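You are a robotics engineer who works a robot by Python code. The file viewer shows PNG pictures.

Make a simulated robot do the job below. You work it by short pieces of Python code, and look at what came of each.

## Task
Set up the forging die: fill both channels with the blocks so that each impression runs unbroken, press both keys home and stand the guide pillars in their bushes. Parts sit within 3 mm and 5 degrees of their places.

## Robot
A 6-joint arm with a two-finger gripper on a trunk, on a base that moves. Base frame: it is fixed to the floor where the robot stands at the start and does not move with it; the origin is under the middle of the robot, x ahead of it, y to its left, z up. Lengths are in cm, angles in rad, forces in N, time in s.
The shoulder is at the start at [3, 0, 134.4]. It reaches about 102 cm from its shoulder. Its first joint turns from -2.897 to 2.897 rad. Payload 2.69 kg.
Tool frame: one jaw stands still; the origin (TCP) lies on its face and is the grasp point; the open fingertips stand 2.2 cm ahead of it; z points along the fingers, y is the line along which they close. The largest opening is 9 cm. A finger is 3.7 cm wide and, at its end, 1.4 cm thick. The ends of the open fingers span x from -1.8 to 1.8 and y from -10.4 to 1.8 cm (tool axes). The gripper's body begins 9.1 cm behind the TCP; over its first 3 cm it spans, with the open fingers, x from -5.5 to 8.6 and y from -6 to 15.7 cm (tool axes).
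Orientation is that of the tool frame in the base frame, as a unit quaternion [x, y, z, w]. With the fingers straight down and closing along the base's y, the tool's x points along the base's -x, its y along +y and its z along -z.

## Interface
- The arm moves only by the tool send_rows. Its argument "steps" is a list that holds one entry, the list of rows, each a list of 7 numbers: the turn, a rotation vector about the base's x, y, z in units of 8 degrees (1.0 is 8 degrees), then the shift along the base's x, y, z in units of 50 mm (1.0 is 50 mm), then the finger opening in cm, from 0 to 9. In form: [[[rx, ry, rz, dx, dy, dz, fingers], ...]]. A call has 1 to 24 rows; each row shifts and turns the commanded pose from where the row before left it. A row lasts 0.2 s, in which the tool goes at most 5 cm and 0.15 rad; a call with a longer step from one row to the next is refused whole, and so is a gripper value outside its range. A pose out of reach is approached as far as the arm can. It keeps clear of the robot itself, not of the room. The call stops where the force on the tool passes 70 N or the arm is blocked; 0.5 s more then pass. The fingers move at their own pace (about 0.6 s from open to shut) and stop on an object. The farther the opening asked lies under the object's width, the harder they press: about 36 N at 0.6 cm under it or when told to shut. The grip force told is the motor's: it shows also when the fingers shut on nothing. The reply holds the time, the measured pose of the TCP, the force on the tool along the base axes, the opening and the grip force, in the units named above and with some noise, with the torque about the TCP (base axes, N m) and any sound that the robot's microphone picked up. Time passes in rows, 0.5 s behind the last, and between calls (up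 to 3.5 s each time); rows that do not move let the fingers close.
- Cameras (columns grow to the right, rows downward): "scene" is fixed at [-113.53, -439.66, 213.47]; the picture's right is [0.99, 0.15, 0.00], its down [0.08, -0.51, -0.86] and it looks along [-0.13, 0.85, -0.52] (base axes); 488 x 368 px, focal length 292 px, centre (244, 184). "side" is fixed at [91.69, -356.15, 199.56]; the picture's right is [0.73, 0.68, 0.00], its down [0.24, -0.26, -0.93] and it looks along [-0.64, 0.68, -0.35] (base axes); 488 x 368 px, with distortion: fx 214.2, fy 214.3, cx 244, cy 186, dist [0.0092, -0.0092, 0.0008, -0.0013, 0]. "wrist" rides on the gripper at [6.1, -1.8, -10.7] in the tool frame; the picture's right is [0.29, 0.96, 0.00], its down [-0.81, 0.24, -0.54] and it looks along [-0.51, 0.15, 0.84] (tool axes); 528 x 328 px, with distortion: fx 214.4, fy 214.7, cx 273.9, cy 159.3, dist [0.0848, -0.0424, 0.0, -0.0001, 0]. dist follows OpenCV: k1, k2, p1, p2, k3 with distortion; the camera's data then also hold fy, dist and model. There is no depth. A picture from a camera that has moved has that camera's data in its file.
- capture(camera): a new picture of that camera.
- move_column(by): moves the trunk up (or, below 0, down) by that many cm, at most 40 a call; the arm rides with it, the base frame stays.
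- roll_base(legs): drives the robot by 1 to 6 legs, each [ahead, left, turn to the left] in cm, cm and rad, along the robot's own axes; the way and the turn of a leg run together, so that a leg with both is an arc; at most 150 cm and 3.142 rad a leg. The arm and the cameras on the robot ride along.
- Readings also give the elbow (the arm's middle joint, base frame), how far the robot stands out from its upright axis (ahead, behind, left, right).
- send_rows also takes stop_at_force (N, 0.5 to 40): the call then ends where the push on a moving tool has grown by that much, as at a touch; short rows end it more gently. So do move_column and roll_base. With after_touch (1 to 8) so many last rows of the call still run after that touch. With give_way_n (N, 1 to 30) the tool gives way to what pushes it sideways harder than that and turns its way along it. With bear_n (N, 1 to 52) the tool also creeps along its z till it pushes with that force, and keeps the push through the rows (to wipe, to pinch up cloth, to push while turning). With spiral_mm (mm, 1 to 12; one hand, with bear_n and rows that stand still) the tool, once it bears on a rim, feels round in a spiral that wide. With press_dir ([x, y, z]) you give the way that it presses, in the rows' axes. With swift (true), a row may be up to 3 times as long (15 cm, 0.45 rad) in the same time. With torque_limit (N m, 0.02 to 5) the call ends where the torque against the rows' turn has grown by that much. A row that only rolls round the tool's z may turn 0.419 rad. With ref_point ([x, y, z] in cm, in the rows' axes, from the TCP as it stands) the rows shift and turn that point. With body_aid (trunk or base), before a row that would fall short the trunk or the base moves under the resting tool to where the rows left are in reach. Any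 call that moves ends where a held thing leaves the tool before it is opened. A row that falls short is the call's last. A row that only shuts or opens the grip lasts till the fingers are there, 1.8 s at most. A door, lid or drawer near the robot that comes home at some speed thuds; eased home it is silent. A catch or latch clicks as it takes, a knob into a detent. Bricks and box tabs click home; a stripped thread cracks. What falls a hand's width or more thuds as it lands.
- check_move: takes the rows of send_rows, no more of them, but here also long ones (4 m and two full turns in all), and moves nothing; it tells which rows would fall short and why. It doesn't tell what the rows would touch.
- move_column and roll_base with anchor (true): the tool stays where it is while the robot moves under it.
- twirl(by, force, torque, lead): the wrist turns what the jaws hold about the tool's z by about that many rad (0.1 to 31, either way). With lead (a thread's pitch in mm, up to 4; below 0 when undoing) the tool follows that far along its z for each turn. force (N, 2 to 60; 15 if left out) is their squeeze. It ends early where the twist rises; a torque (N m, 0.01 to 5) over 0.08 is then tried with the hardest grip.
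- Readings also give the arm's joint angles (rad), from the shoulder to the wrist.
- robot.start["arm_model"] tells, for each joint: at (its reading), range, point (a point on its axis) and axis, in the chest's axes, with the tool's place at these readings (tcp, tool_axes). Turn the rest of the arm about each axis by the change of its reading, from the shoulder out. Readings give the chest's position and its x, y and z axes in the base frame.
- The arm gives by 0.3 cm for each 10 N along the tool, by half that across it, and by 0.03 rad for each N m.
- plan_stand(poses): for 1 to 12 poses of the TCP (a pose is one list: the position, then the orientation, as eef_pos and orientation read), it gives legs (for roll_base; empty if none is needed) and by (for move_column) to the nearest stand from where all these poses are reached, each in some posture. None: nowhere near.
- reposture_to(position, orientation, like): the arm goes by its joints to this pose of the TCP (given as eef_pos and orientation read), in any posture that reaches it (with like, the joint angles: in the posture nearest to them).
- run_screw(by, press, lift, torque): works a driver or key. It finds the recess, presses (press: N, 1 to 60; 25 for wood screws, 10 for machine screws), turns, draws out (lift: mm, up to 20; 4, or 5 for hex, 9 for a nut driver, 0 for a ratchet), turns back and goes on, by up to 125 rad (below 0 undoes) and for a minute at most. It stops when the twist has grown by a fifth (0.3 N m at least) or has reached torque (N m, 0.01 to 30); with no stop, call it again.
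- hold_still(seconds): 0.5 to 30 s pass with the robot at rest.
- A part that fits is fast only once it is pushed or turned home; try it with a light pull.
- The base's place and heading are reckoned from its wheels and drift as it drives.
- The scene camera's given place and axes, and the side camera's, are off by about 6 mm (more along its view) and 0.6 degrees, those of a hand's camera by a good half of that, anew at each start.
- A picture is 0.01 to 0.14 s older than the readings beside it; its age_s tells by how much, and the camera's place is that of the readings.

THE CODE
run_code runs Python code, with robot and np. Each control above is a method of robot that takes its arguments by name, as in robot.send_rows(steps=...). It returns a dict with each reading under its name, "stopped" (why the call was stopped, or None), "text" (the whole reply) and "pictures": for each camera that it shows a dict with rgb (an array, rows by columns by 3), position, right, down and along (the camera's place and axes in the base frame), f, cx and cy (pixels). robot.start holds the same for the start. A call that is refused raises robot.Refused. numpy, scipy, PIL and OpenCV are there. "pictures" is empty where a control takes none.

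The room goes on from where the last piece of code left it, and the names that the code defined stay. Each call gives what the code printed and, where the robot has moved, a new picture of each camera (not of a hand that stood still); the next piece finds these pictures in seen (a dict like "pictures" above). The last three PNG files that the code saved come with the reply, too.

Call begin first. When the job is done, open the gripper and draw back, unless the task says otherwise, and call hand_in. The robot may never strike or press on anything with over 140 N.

Request:
begin()

```text
The code runs in /workdir/runs/start0.
time: 0.0
eef_pos: [39.64, -27.96, 118.09]
orientation: [-0.001, 1.0, 0.001, -0.001]
ft_force: [-0.5, -0.6, 0.4]
wrist_torque: [0.03, 0.0, 0.01]
width: 9.05
grip_force: 0.0
joint angles: [0.653, 0.422, 0.0, 2.082, 0.0, 0.637, -0.653]
elbow: [19.23, -12.39, 169.94]
trunk travel left (down, up): [-41.3, 12.7]
robot x, y, heading: [-0.21, 0.35, -0.002]
stands out: [46.6, 27.0, 27.0, 38.6]
chest position: [0.29, -0.26, 134.3]
chest axes: [[1.0, 0.0, -0.0023], [0.0, 1.0, 0.0014], [0.0023, -0.0014, 1.0]]
at 0 s; pictures: scene, wrist, side
```

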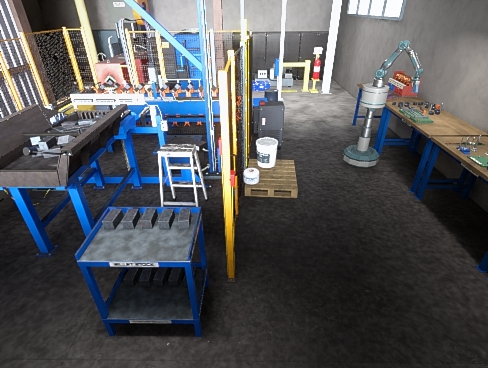

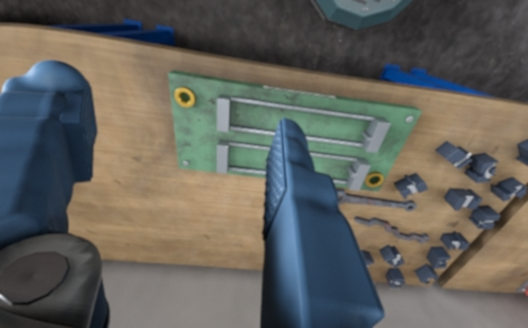

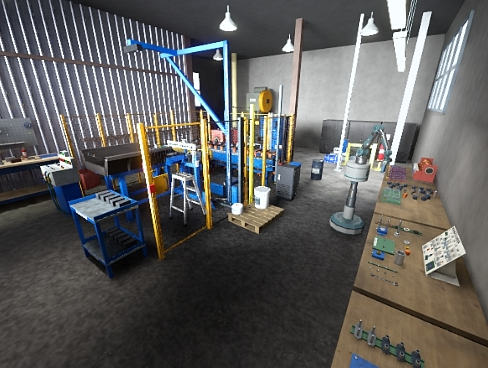

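```python
import numpy as np, cv2
from PIL import Image
s=robot.start
for k,v in s.items():
    if k!='pictures': print(k,':',v)
for c,p in s['pictures'].items():
    print(c,{k:v for k,v in p.items() if k!='rgb'})
def up(rgb,name,box=None,k=3):
    im=Image.fromarray(rgb)
    if box: im=im.crop(box)
    im=im.resize((int(im.width*k),int(im.height*k)),Image.BICUBIC); im.save(name)
up(s['pictures']['wrist']['rgb'],'w.png')
up(s['pictures']['scene']['rgb'],'s.png',(330,20,488,200),6)
up(s['pictures']['side']['rgb'],'d.png',(320,110,488,300),6)
```

```text
stopped : None
text : time: 0.0
eef_pos: [39.64, -27.96, 118.09]
orientation: [-0.001, 1.0, 0.001, -0.001]
ft_force: [-0.5, -0.6, 0.4]
wrist_torque: [0.03, 0.0, 0.01]
width: 9.05
grip_force: 0.0
joint angles: [0.653, 0.422, 0.0, 2.082, 0.0, 0.637, -0.653]
elbow: [19.23, -12.39, 169.94]
trunk travel left (down, up): [-41.3, 12.7]
robot x, y, heading: [-0.21, 0.35, -0.002]
stands out: [46.6, 27.0, 27.0, 38.6]
chest position: [0.29, -0.26, 134.3]
chest axes: [[1.0, 0.0, -0.0023], [0.0, 1.0, 0.0014], [0.0023, -0.0014, 1.0]]
time : 0.0
eef_pos : [39.64, -27.96, 118.09]
orientation : [-0.001, 1.0, 0.001, -0.001]
ft_force : [-0.5, -0.6, 0.4]
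wrist_torque : [0.03, 0.0, 0.01]
width : 9.05
grip_force : 0.0
joint angles : [0.653, 0.422, 0.0, 2.082, 0.0, 0.637, -0.653]
elbow : [19.23, -12.39, 169.94]
trunk travel left (down, up) : [-41.3, 12.7]
robot x, y, heading : [-0.21, 0.35, -0.002]
stands out : [46.6, 27.0, 27.0, 38.6]
chest position : [0.29, -0.26, 134.3]
chest axes : [[1.0, 0.0, -0.0023], [0.0, 1.0, 0.0014], [0.0023, -0.0014, 1.0]]
arm_model : {'at': [0.65223, 0.42202, 0.0, 2.082, 0.00052, 0.63635, -0.65258], 'range': [[-2.86234, 2.86234], [-1.46608, 2.05949], [0.0, 0.0], [0.03491, 2.56563], [-2.86234, 2.86234], [-2.00713, 2.00713], [-3.00197, 3.00197]], 'point': [[2.73, 0.17, -17.24], [2.7, 0.19, 0.07], [6.63, -2.81, 11.19], [18.68, -12.02, 35.51], [26.89, -18.29, 28.27], [38.99, -27.52, 7.85], [39.01, -27.53, 0.85]], 'axis': [[0.0023, -0.0014, -1.0], [0.6069, 0.7948, 0.0002], [0.0, 0.0, 0.0], [0.6069, 0.7948, 0.0002], [0.475, -0.3625, -0.8019], [0.6073, 0.7945, 0.0005], [0.0035, -0.002, -1.0]], 'slides': [False, False, False, False, False, False, False], 'tcp': [39.07, -27.57, -15.95], 'tool_axes': [[-1.0, 0.0, -0.0035], [0.0, 1.0, -0.002], [0.0035, -0.002, -1.0]]}
scene {'position': array([-113.53, -439.66,  213.47]), 'right': array([0.9885, 0.1509, 0.    ]), 'down': array([ 0.0781, -0.5116, -0.8557]), 'along': array([-0.1291,  0.8459, -0.5175]), 'f': 291.9, 'cx': 244.0, 'cy': 184.0, 'age_s': 0.093}
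wrist {'position': array([ 33.44, -29.73, 128.75]), 'right': array([-2.880e-01,  9.576e-01, -1.000e-04]), 'down': array([0.8088, 0.2433, 0.5354]), 'along': array([ 0.5127,  0.1542, -0.8445]), 'f': 214.4, 'cx': 273.9, 'cy': 159.3, 'fy': 214.7, 'dist': array([ 0.0848, -0.0424,  0.    , -0.0001,  0.    ]), 'model': 'radial', 'age_s': 0.089}
side {'position': array([  91.69, -356.15,  199.56]), 'right': array([0.7292, 0.6843, 0.    ]), 'down': array([ 0.2428, -0.2588, -0.9349]), 'along': array([-0.6398,  0.6817, -0.3549]), 'f': 214.2, 'cx': 244.0, 'cy': 186.0, 'fy': 214.3, 'dist': array([ 0.0092, -0.0092,  0.0008, -0.0013,  0.    ]), 'model': 'radial', 'age_s': 0.089}
at 0 s; pictures: w.png, s.png, d.png
```

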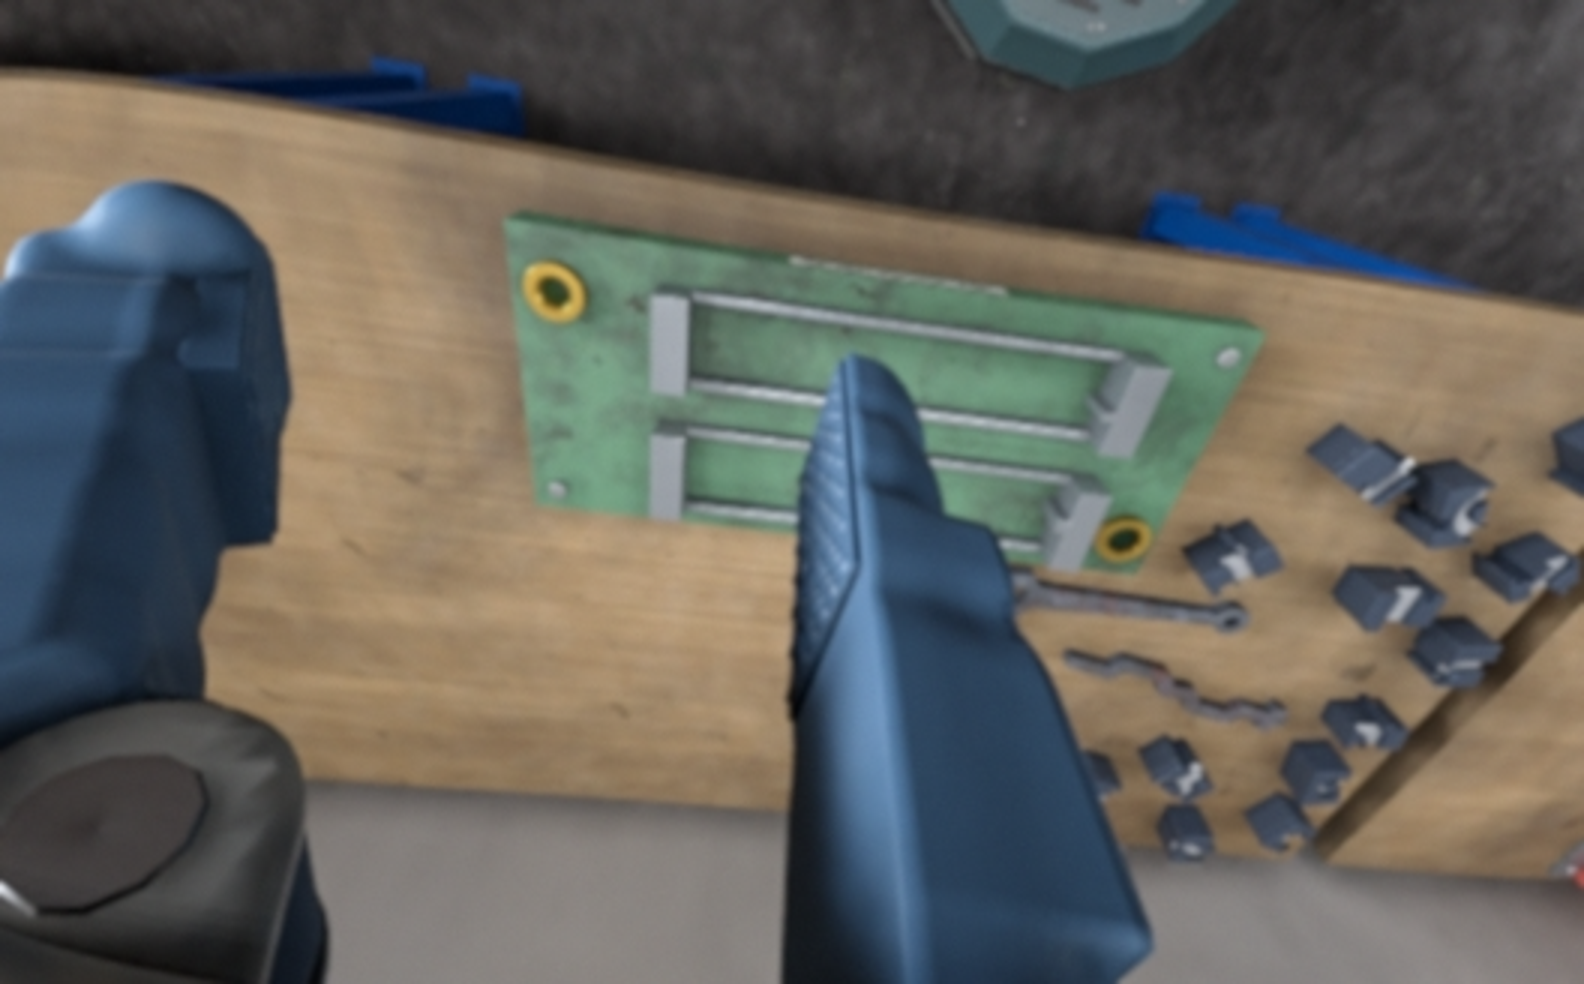

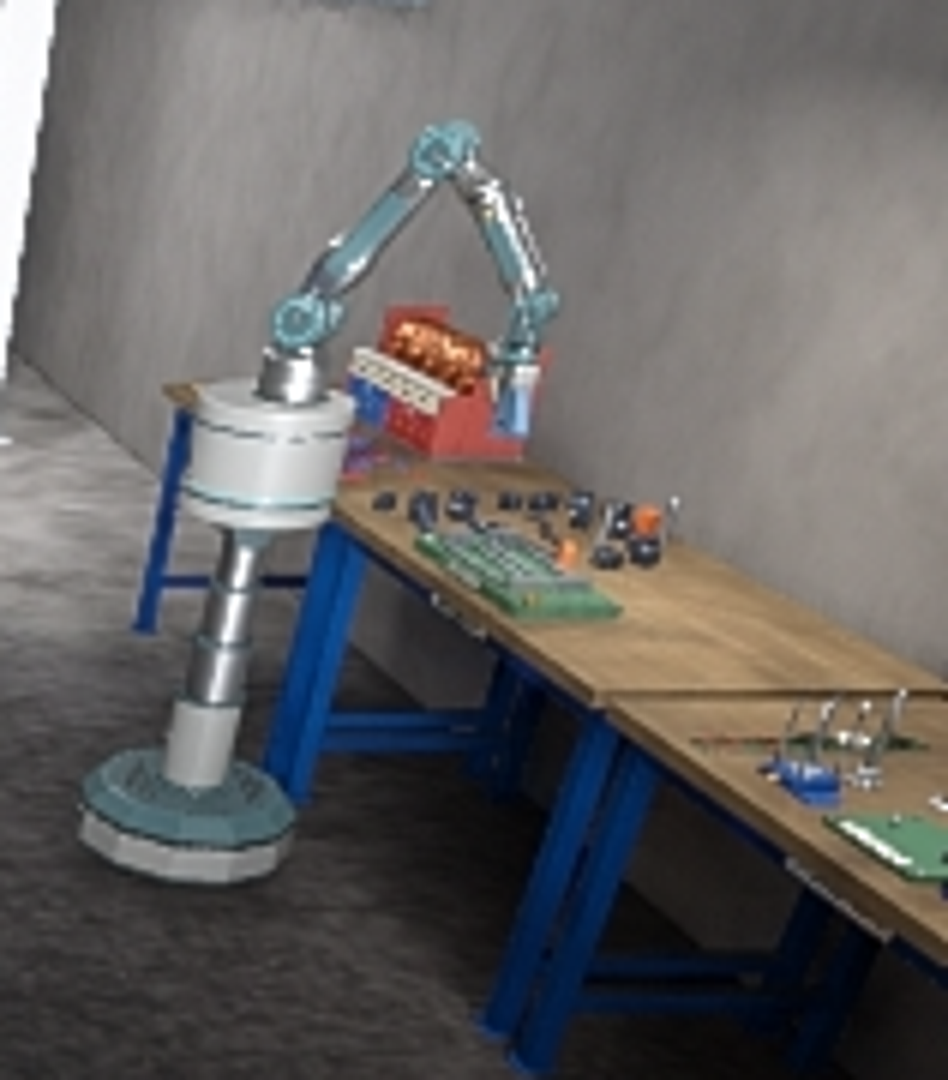

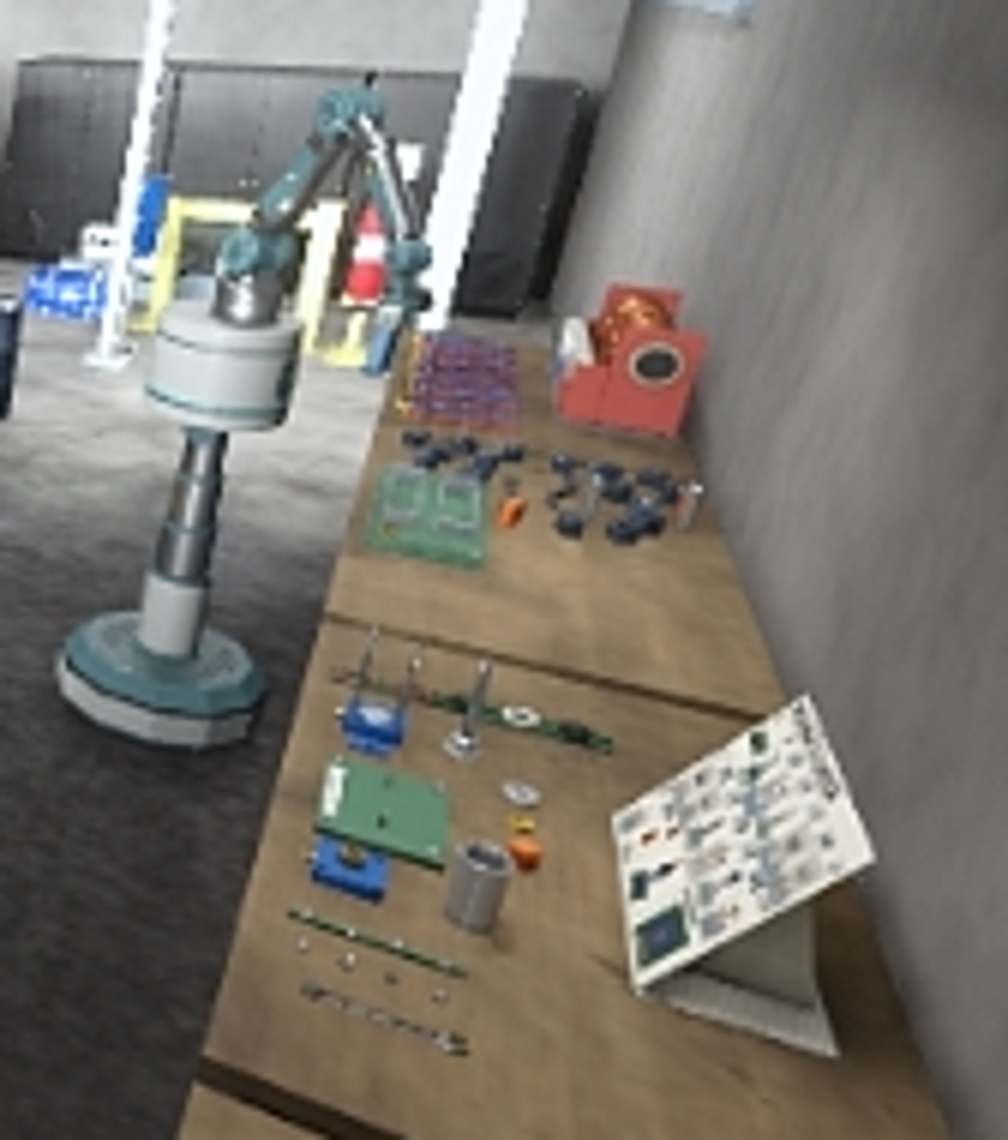

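```python
from scipy.spatial.transform import Rotation as R
import pickle, time
state={'r':robot.start,'f':9.0}
views=[]
def upd(r):
    state['r']=r; return r
def pos(): return np.array(state['r']['eef_pos'],float)
def rot(): return R.from_quat(state['r']['orientation'])
def brief(r=None):
    r=r or state['r']
    print('t',r['time'],'pos',r['eef_pos'],'q',r['orientation'],'F',r['ft_force'],'T',r['wrist_torque'],'w',r['width'],'g',r['grip_force'],'stop',r['stopped'],{k:v for k,v in r.items() if 'sound' in k or 'heard' in k})
DOWN=R.from_quat([0,1,0,0])
def ori(yaw=0,pitch=0,roll=0):
    # yaw about base z (deg); pitch about tool y, roll about tool x
    return R.from_euler('z',yaw,degrees=True)*DOWN*R.from_euler('y',pitch,degrees=True)*R.from_euler('x',roll,degrees=True)
def mkrows(p0,r0,p1,r1,f,step=4.0,rstep=0.12):
    d=np.array(p1,float)-p0; rv=(r1*r0.inv()).as_rotvec()
    n=int(max(1,np.ceil(np.linalg.norm(d)/step),np.ceil(np.linalg.norm(rv)/rstep)))
    return [list(map(float,list(np.degrees(rv/n)/8)+list(d/n/5)+[f])) for i in range(n)]
def goto(p=None,r=None,f=None,step=4.0,rstep=0.12,quiet=False,**kw):
    if f is not None: state['f']=f
    p=pos() if p is None else np.array(p,float); r=rot() if r is None else r
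    rows=mkrows(pos(),rot(),p,r,state['f'],step,rstep)
    for i in range(0,len(rows),24):
        res=upd(robot.send_rows(steps=[rows[i:i+24]],**kw))
        if res['stopped']: break
    if not quiet: brief()
    return res
def snap(name=None,k=3):
    r=robot.capture(camera='wrist'); p=r['pictures']['wrist']
    p=dict(p); p['tcp']=pos(); p['q']=rot().as_quat()
    views.append(p)
    if name: up(p['rgb'],name,None,k)
    return p
def Kmat(p): return np.array([[p['f'],0,p['cx']],[0,p.get('fy',p['f']),p['cy']],[0,0,1.]])
def Rc(p): return np.array([p['right'],p['down'],p['along']])
def proj(p,X):
    X=np.asarray(X,float); sh=X.shape[:-1]
    c=(X.reshape(-1,3)-p['position'])@Rc(p).T
    x=c[:,0]/c[:,2]; y=c[:,1]/c[:,2]; d=p.get('dist',np.zeros(5)); r2=x*x+y*y
    k=1+d[0]*r2+d[1]*r2*r2+d[4]*r2**3
    xd=x*k+2*d[2]*x*y+d[3]*(r2+2*x*x); yd=y*k+d[2]*(r2+2*y*y)+2*d[3]*x*y
    uv=np.stack([p['f']*xd+p['cx'],p.get('fy',p['f'])*yd+p['cy']],-1)
    uv[(c[:,2]<=0)|(r2>3.0)]=-1000
    return uv.reshape(sh+(2,))
def ray(p,uv):
    u=cv2.undistortPointsIter(np.array(uv,float).reshape(-1,1,2),Kmat(p),np.array(p.get('dist',np.zeros(5)),float),None,None,(3,50,1e-9)).reshape(-1,2)
    d=np.c_[u,np.ones(len(u))]@Rc(p); return d/np.linalg.norm(d,axis=1,keepdims=True)
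def onz(p,uv,z):
    d=ray(p,uv); t=(z-p['position'][2])/d[:,2]; return p['position']+d*t[:,None]
def tri(obs):
    A=np.zeros((3,3));b=np.zeros(3)
    for p,uv in obs:
        d=ray(p,uv)[0]; M=np.eye(3)-np.outer(d,d); A+=M; b+=M@p['position']
    X=np.linalg.solve(A,b)
    return X,[np.round(proj(p,X)-uv,1) for p,uv in obs]
views.append(dict(robot.start['pictures']['wrist']))
goto([39.6,0,118],ori()); snap('a.png')
goto([39.6,25,118],ori()); snap('b.png')
print(state['r']['text'])
```

```text
t 2.4 pos [39.63, 0.06, 117.76] q [0.001, 1.0, 0.0, 0.001] F [0.3, 0.5, 0.1] T [-0.03, 0.0, 0.02] w 9.05 g 0.1 stop None {}
t 4.9 pos [39.61, 25.18, 118.49] q [0.001, 1.0, -0.001, 0.0] F [0.1, 0.8, 0.0] T [0.01, -0.02, -0.01] w 9.05 g 0.0 stop None {}
time: 4.9
eef_pos: [39.61, 25.18, 118.49]
orientation: [0.001, 1.0, -0.001, 0.0]
ft_force: [0.1, 0.8, 0.0]
wrist_torque: [0.01, -0.02, -0.01]
width: 9.05
grip_force: 0.0
joint angles: [-0.604, 0.386, 0.0, 2.129, -0.005, 0.627, 0.609]
elbow: [18.81, 10.77, 170.59]
joints allow a turn about the tool's z of: [2.269, -3.491]
trunk travel left (down, up): [-41.3, 12.7]
robot x, y, heading: [-0.21, 0.35, -0.002]
stands out: [46.6, 27.0, 42.3, 27.0]
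chest position: [0.29, 0.16, 134.27]
chest axes: [[1.0, 0.0001, -0.0022], [-0.0001, 1.0, -0.0012], [0.0022, 0.0012, 1.0]]
at 5 s; pictures: scene, wrist, side, a.png, b.png
```

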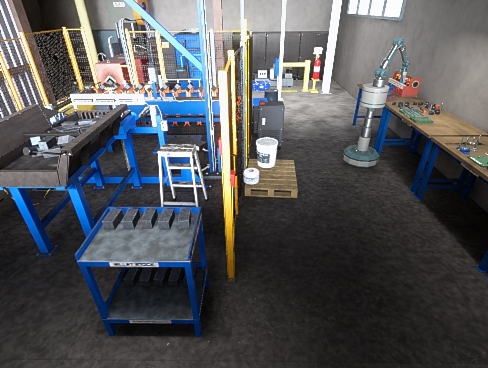

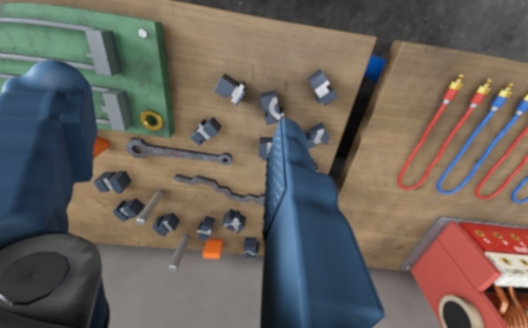

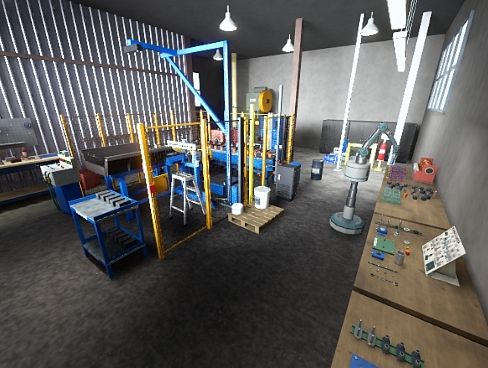

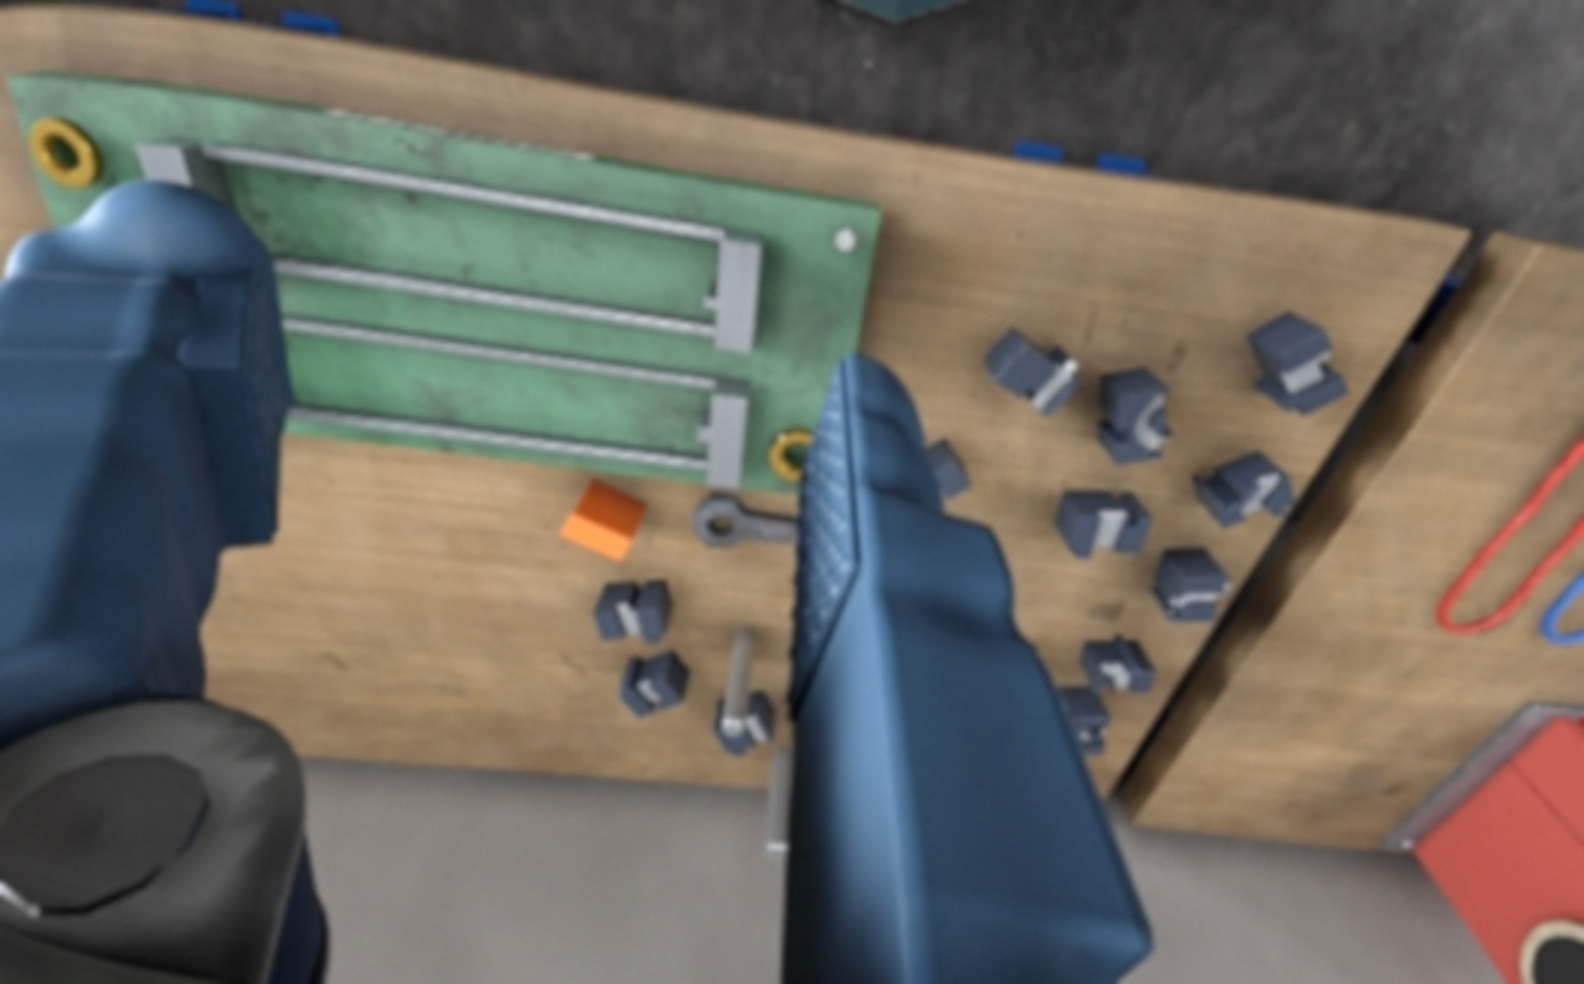

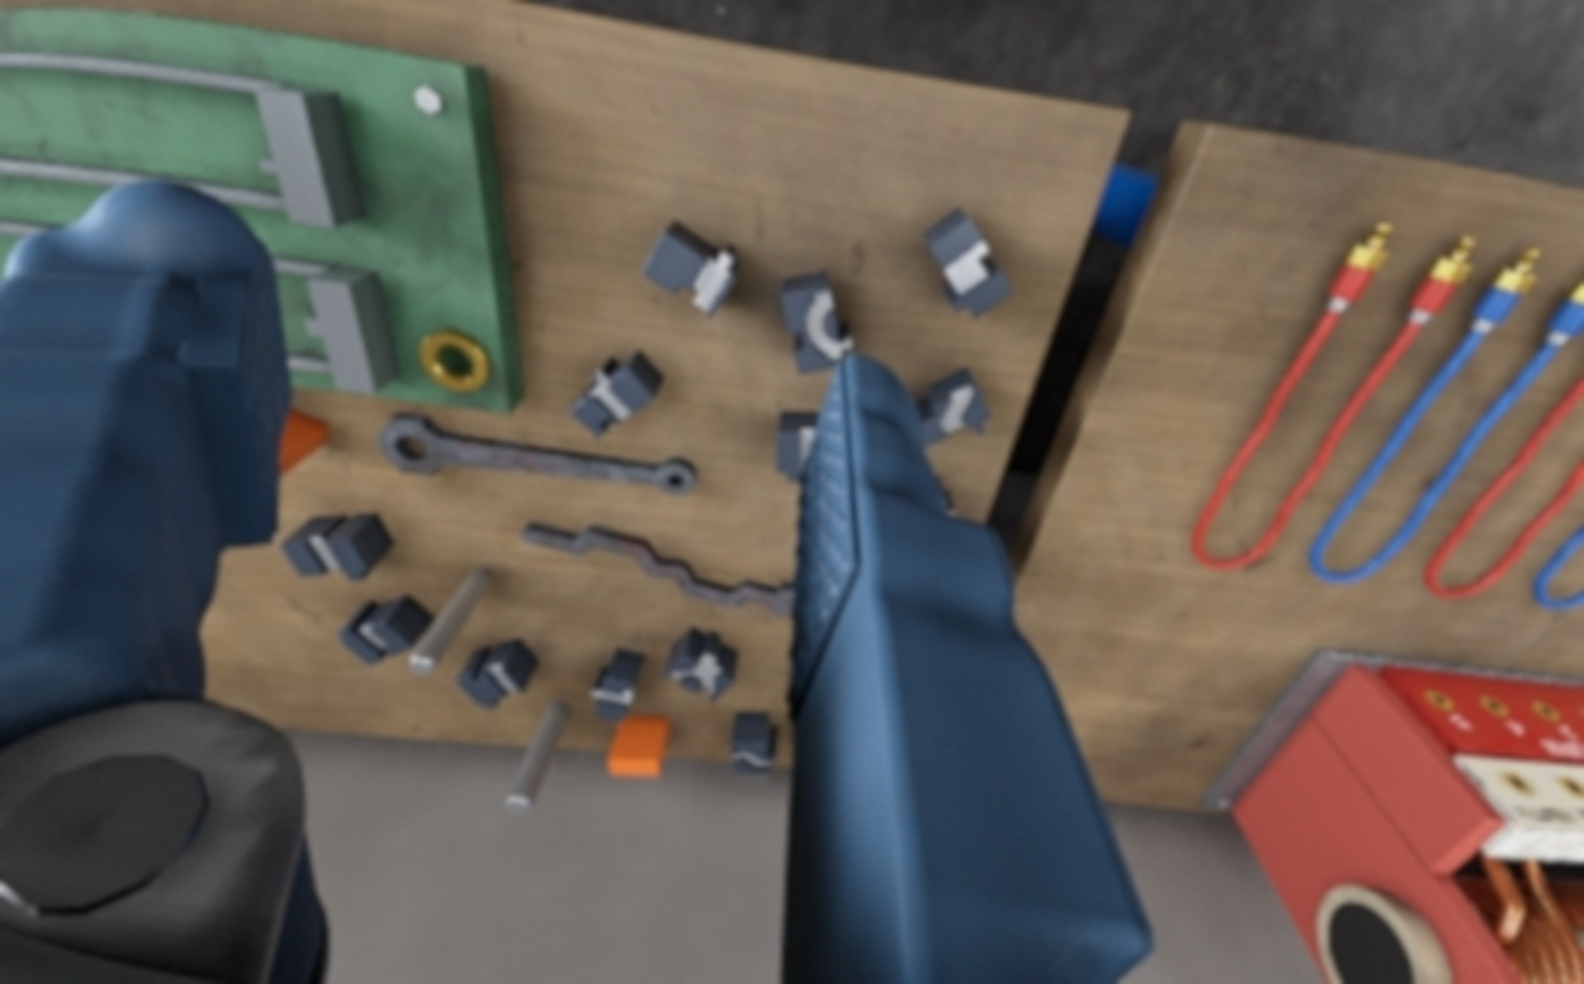

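```python
v0,v1,v2=views[:3]
def T3(*obs): 
    X,e=tri([(p,np.array(uv)/3-1/3) for p,uv in obs]); print(np.round(X,2),[list(x) for x in e]); return X
T3((v0,(1228,357)),(v1,(845,240)),(v2,(428,100)))
T3((v0,(1124,540)),(v2,(453,361)))
T3((v0,(554,292)),(v1,(64,152)))
T3((v0,(1232,617)),(v2,(676,478)))
T3((v1,(1470,232)),(v2,(1130,112)))
T3((v1,(720,521)),(v2,(410,443)))
T3((v1,(733,724)),(v2,(423,663)))
T3((v1,(778,849)),(v2,(519,801)))
T3((v0,(1170,370)),(v1,(762,243)),(v2,(305,94)))
def ortho(p,z,x0,x1,y0,y1,s=15):
    # image: up = +x, left = +y
    xs=np.arange(x1,x0,-1/s); ys=np.arange(y1,y0,-1/s)
    G=np.stack(np.meshgrid(xs,ys,indexing='ij')+[np.full((len(xs),len(ys)),z)],-1) if isinstance(np.meshgrid(xs,ys),list) else np.stack(list(np.meshgrid(xs,ys,indexing='ij'))+[np.full((len(xs),len(ys)),z)],-1)
    uv=proj(p,G).astype(np.float32)
    return cv2.remap(p['rgb'],uv[...,0],uv[...,1],cv2.INTER_CUBIC)
def grid(im,x0,x1,y0,y1,s,g=5,col=(255,255,0)):
    im=im.copy()
    for x in np.arange(np.ceil(x0/g)*g,x1+1e-6,g):
        v=int(round((x1-x)*s)); cv2.line(im,(0,v),(8,v),col,1); cv2.putText(im,'%g'%x,(10,v+4),0,0.4,col,1)
        for y in np.arange(np.ceil(y0/g)*g,y1+1e-6,g):
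            u=int(round((y1-y)*s)); cv2.circle(im,(u,v),1,col,-1)
    for y in np.arange(np.ceil(y0/g)*g,y1+1e-6,g):
        u=int(round((y1-y)*s)); cv2.line(im,(u,0),(u,8),col,1); cv2.putText(im,'%g'%y,(u-8,20),0,0.4,col,1)
    return im
```

```text
[42.04  2.21 85.5 ] [[np.float64(-0.0), np.float64(0.1)], [np.float64(0.2), np.float64(-0.2)], [np.float64(-0.1), np.float64(0.2)]]
[57.9   3.52 86.  ] [[np.float64(0.1), np.float64(-0.1)], [np.float64(-0.0), np.float64(0.2)]]
[ 50.74 -43.04  85.63] [[np.float64(0.0), np.float64(-0.1)], [np.float64(-0.0), np.float64(0.1)]]
[64.72 19.72 83.36] [[np.float64(-0.0), np.float64(0.4)], [np.float64(0.1), np.float64(-0.4)]]
[30.76 42.58 81.67] [[np.float64(0.2), np.float64(-0.2)], [np.float64(-0.1), np.float64(0.3)]]
[67.6  -0.89 83.42] [[np.float64(0.1), np.float64(-0.2)], [np.float64(-0.1), np.float64(0.2)]]
[81.24  4.45 92.82] [[np.float64(0.0), np.float64(0.1)], [np.float64(0.1), np.float64(-0.1)]]
[97.72 12.8  93.23] [[np.float64(0.1), np.float64(-0.3)], [np.float64(-0.1), np.float64(0.3)]]
[43.2  -2.74 88.1 ] [[np.float64(0.3), np.float64(-0.5)], [np.float64(-0.0), np.float64(0.3)], [np.float64(-0.0), np.float64(0.5)]]
at 5 s; pictures: none, as the robot has not moved
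```

```python
B=(25,110,-55,50); S=11
a=grid(ortho(v0,85,*B,S),*B,S); Image.fromarray(a).save('a.png')
a=grid(ortho(v1,85,*B,S),*B,S); Image.fromarray(a).save('b.png')
a=grid(ortho(v2,85,*B,S),*B,S); Image.fromarray(a).save('c.png')
```

```text
at 5 s; pictures: a.png, b.png, c.png
```

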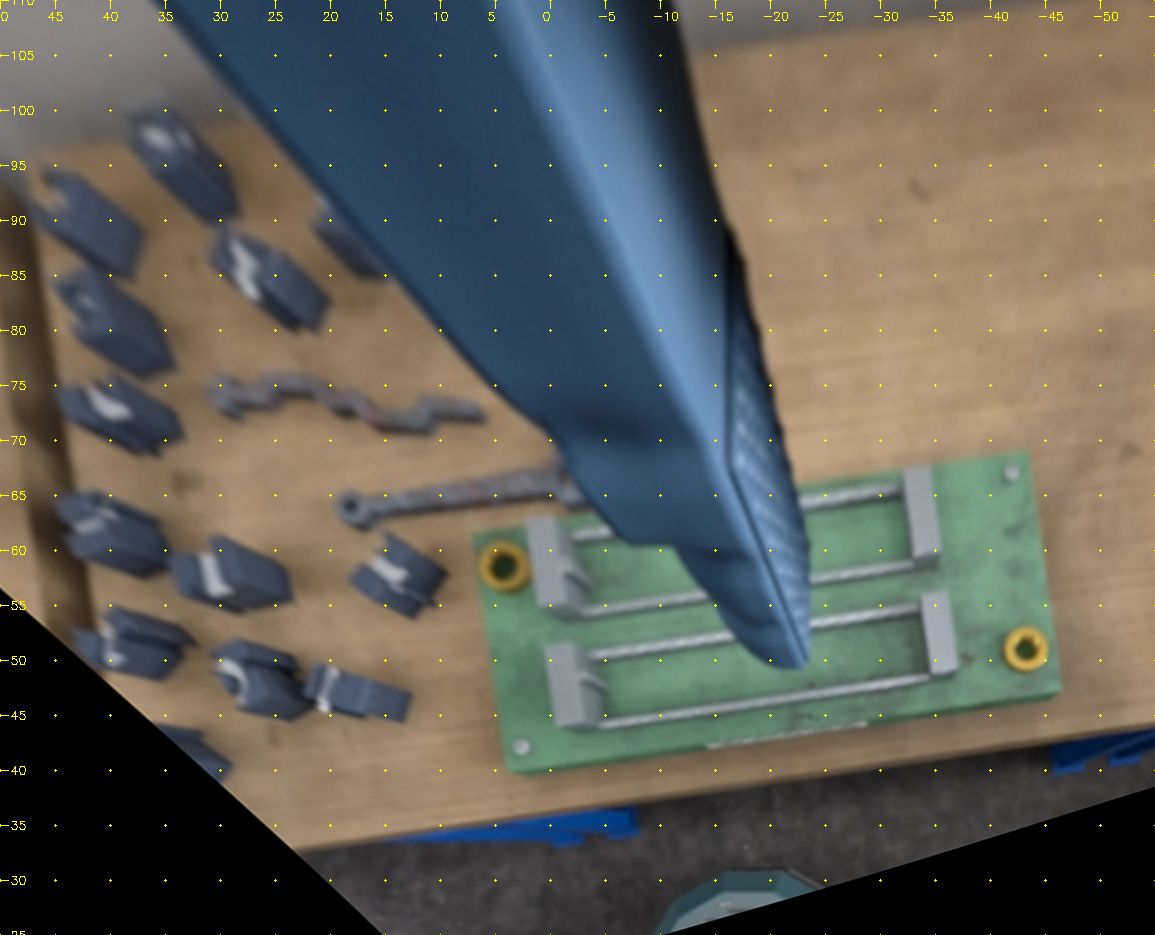

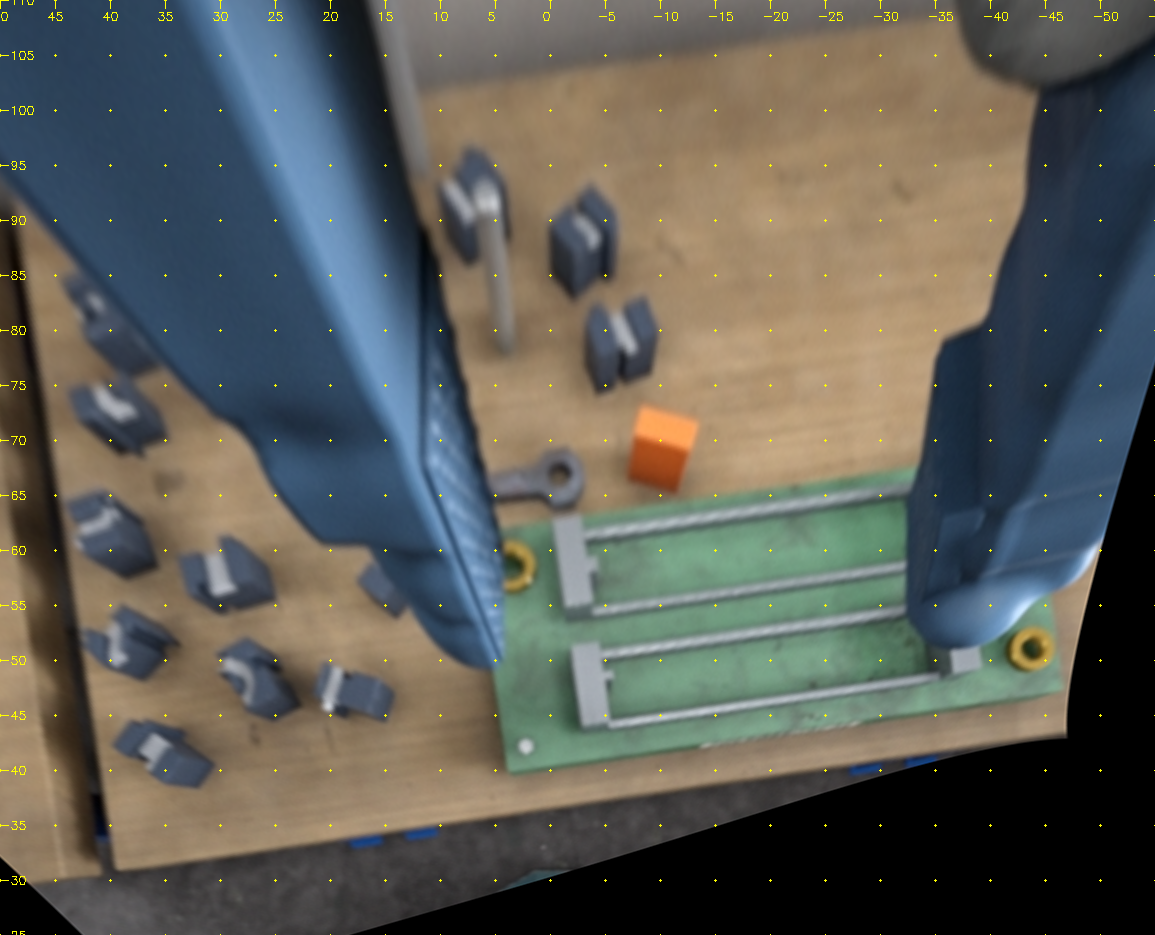

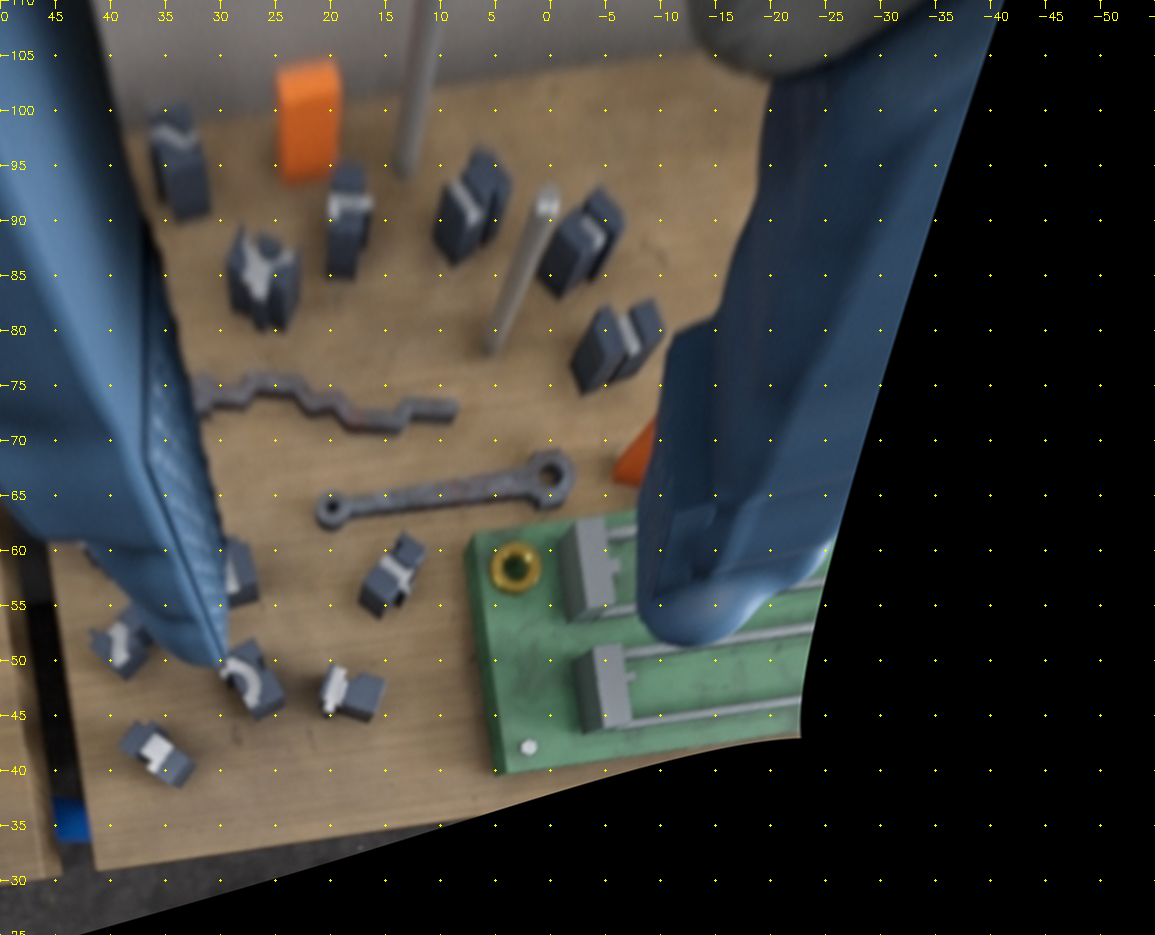

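```python
np.set_printoptions(precision=2,suppress=True,linewidth=160)
def T3(*obs,k=3): 
    X,e=tri([(p,(np.array(uv)+.5)/k-.5) for p,uv in obs]); print(np.round(X,2),np.array(e).tolist()); return X
for uv in [(1015,145),(1060,145),(1098,155),(1145,158),(190,2),(238,3),(283,12),(337,17),(897,22)]:
    print(uv,onz(v1,np.array(uv)/3,0))
T3((v0,(1155,195)),(v1,(1015,145)))
T3((v0,(520,82)),(v1,(337,17)))
sc=seen['scene']; sd=seen['side']
im=cv2.resize(sc['rgb'],None,fx=7,fy=7,interpolation=cv2.INTER_CUBIC)
for z in range(0,140,10):
    for x in (-20,-10,0,10,20,30):
        u=(proj(sc,[x,0,z])+.5)*7; cv2.circle(im,tuple(int(a) for a in u),2,(255,0,0),-1)
    cv2.putText(im,str(z),(int(u[0])+5,int(u[1])),0,0.5,(255,255,0),1)
Image.fromarray(im[30*7:200*7,330*7:460*7]).save('a.png')
for P in ([97.7,12.8,90],[93,33,86],[87,40,86]):
    print(robot.plan_stand(poses=[P+[0,1,0,0]])['text'])
print(robot.plan_stand(poses=[P+[0,1,0,0] for P in ([97.7,12.8,90],[93,33,86],[87,40,86],[50.7,-43,95],[47,-6,88],[41,35,86])])['text'])
```

```text
(1015, 145) [[36.18 34.07  0.  ]]
(1060, 145) [[34.06 41.57  0.  ]]
(1098, 155) [[33.65 48.68  0.  ]]
(1145, 158) [[31.86 56.77  0.  ]]
(190, 2) [[ 55.63 -99.26   0.  ]]
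(238, 3) [[ 53.76 -91.72   0.  ]]
(283, 12) [[ 53.07 -84.93   0.  ]]
(337, 17) [[ 51.35 -76.76   0.  ]]
(897, 22) [[25.89  8.24  0.  ]]
[36.05 33.72  0.4 ] [[-0.0, 0.1], [0.0, -0.1]]
[ 51.31 -76.92  -0.03] [[0.0, -0.1], [0.0, 0.1]]
legs: [[30.0, -7.5, 0.0]]
by: 0.0
legs: None
by: None
legs: [[22.5, 7.5, 0.0]]
by: 0.0
legs: None
by: None
at 5 s; pictures: scene, wrist, side, a.png
```

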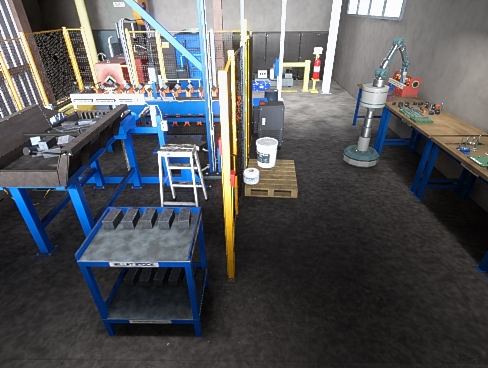

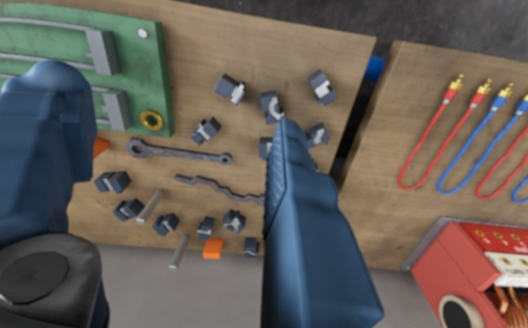

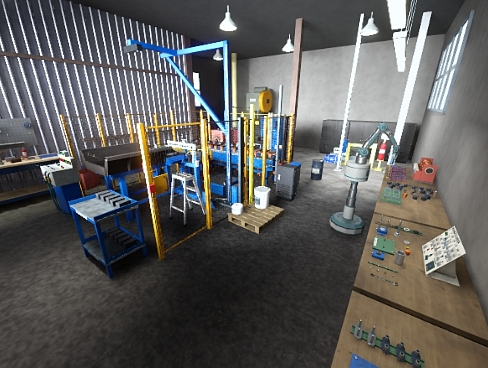

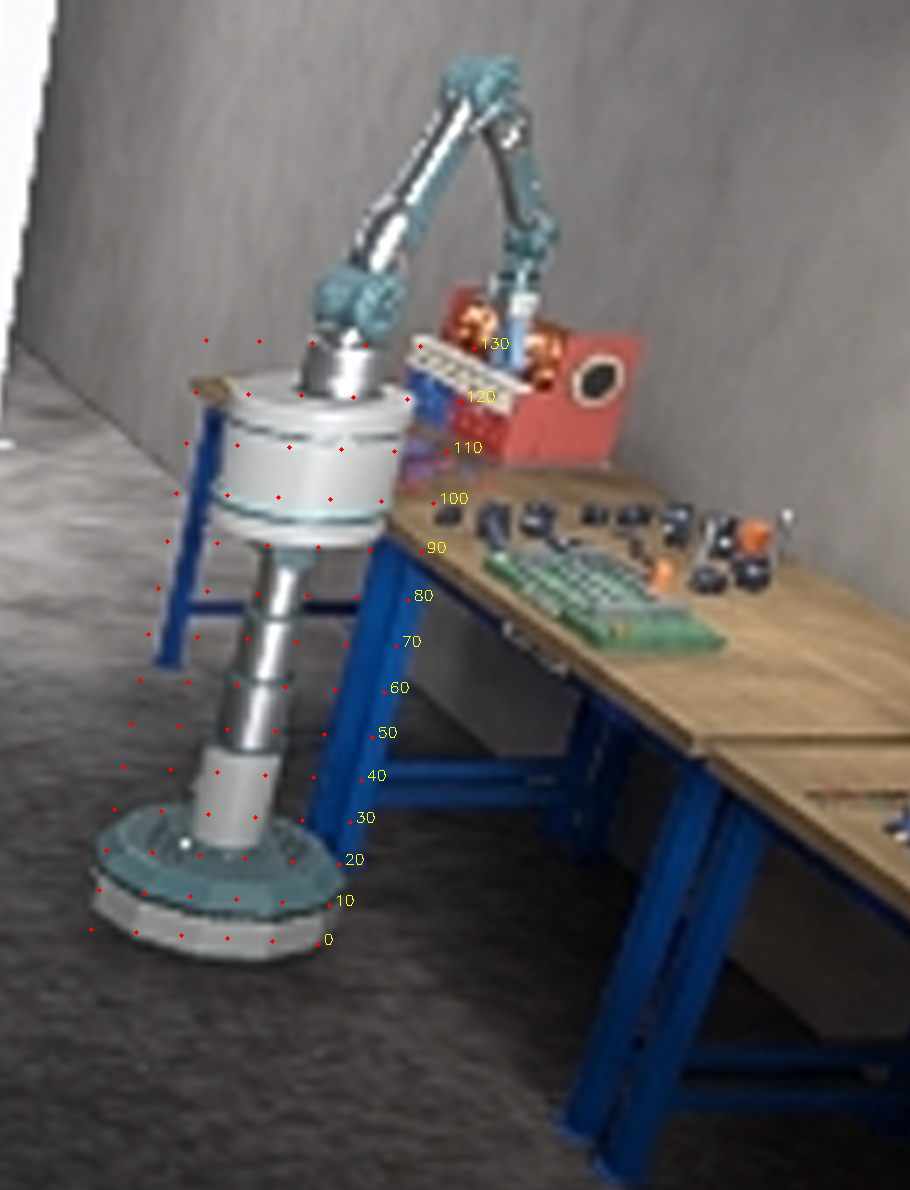

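```python
CAM=np.array([6.1,-1.8,-10.7])
def campose_for(target,dist,r,uv=(190,120)):
    # TCP position so that target shows at pixel uv at that distance
    p=v0; r0=R.from_quat(robot.start['orientation'])
    d=r0.inv().apply(ray(p,uv)[0])
    return np.array(target,float)-r.apply(d)*dist-r.apply(CAM)
r=ori(0,0)
print(r.apply([0,0,1]),ori(0,20).apply([0,0,1]), ori(0,-20).apply([0,0,1]))
goto([42,30,100],ori(0,0),f=0.5); snap('a.png')
goto([45,45,100],ori(0,0)); snap('b.png')
```

```text
[ 0.  0. -1.] [-0.34  0.   -0.94] [ 0.34  0.   -0.94]
t 6.3 pos [41.63, 30.03, 99.63] q [0.0, 1.0, 0.0, 0.001] F [-0.2, -1.1, 0.0] T [0.01, -0.04, -0.01] w 0.53 g 0.0 stop None {}
t 7.6 pos [45.21, 44.73, 100.09] q [0.001, 1.0, -0.002, 0.0] F [0.4, -0.3, 0.8] T [0.01, -0.02, -0.01] w 0.53 g 0.0 stop None {}
at 8 s; pictures: scene, wrist, side, a.png, b.png
```

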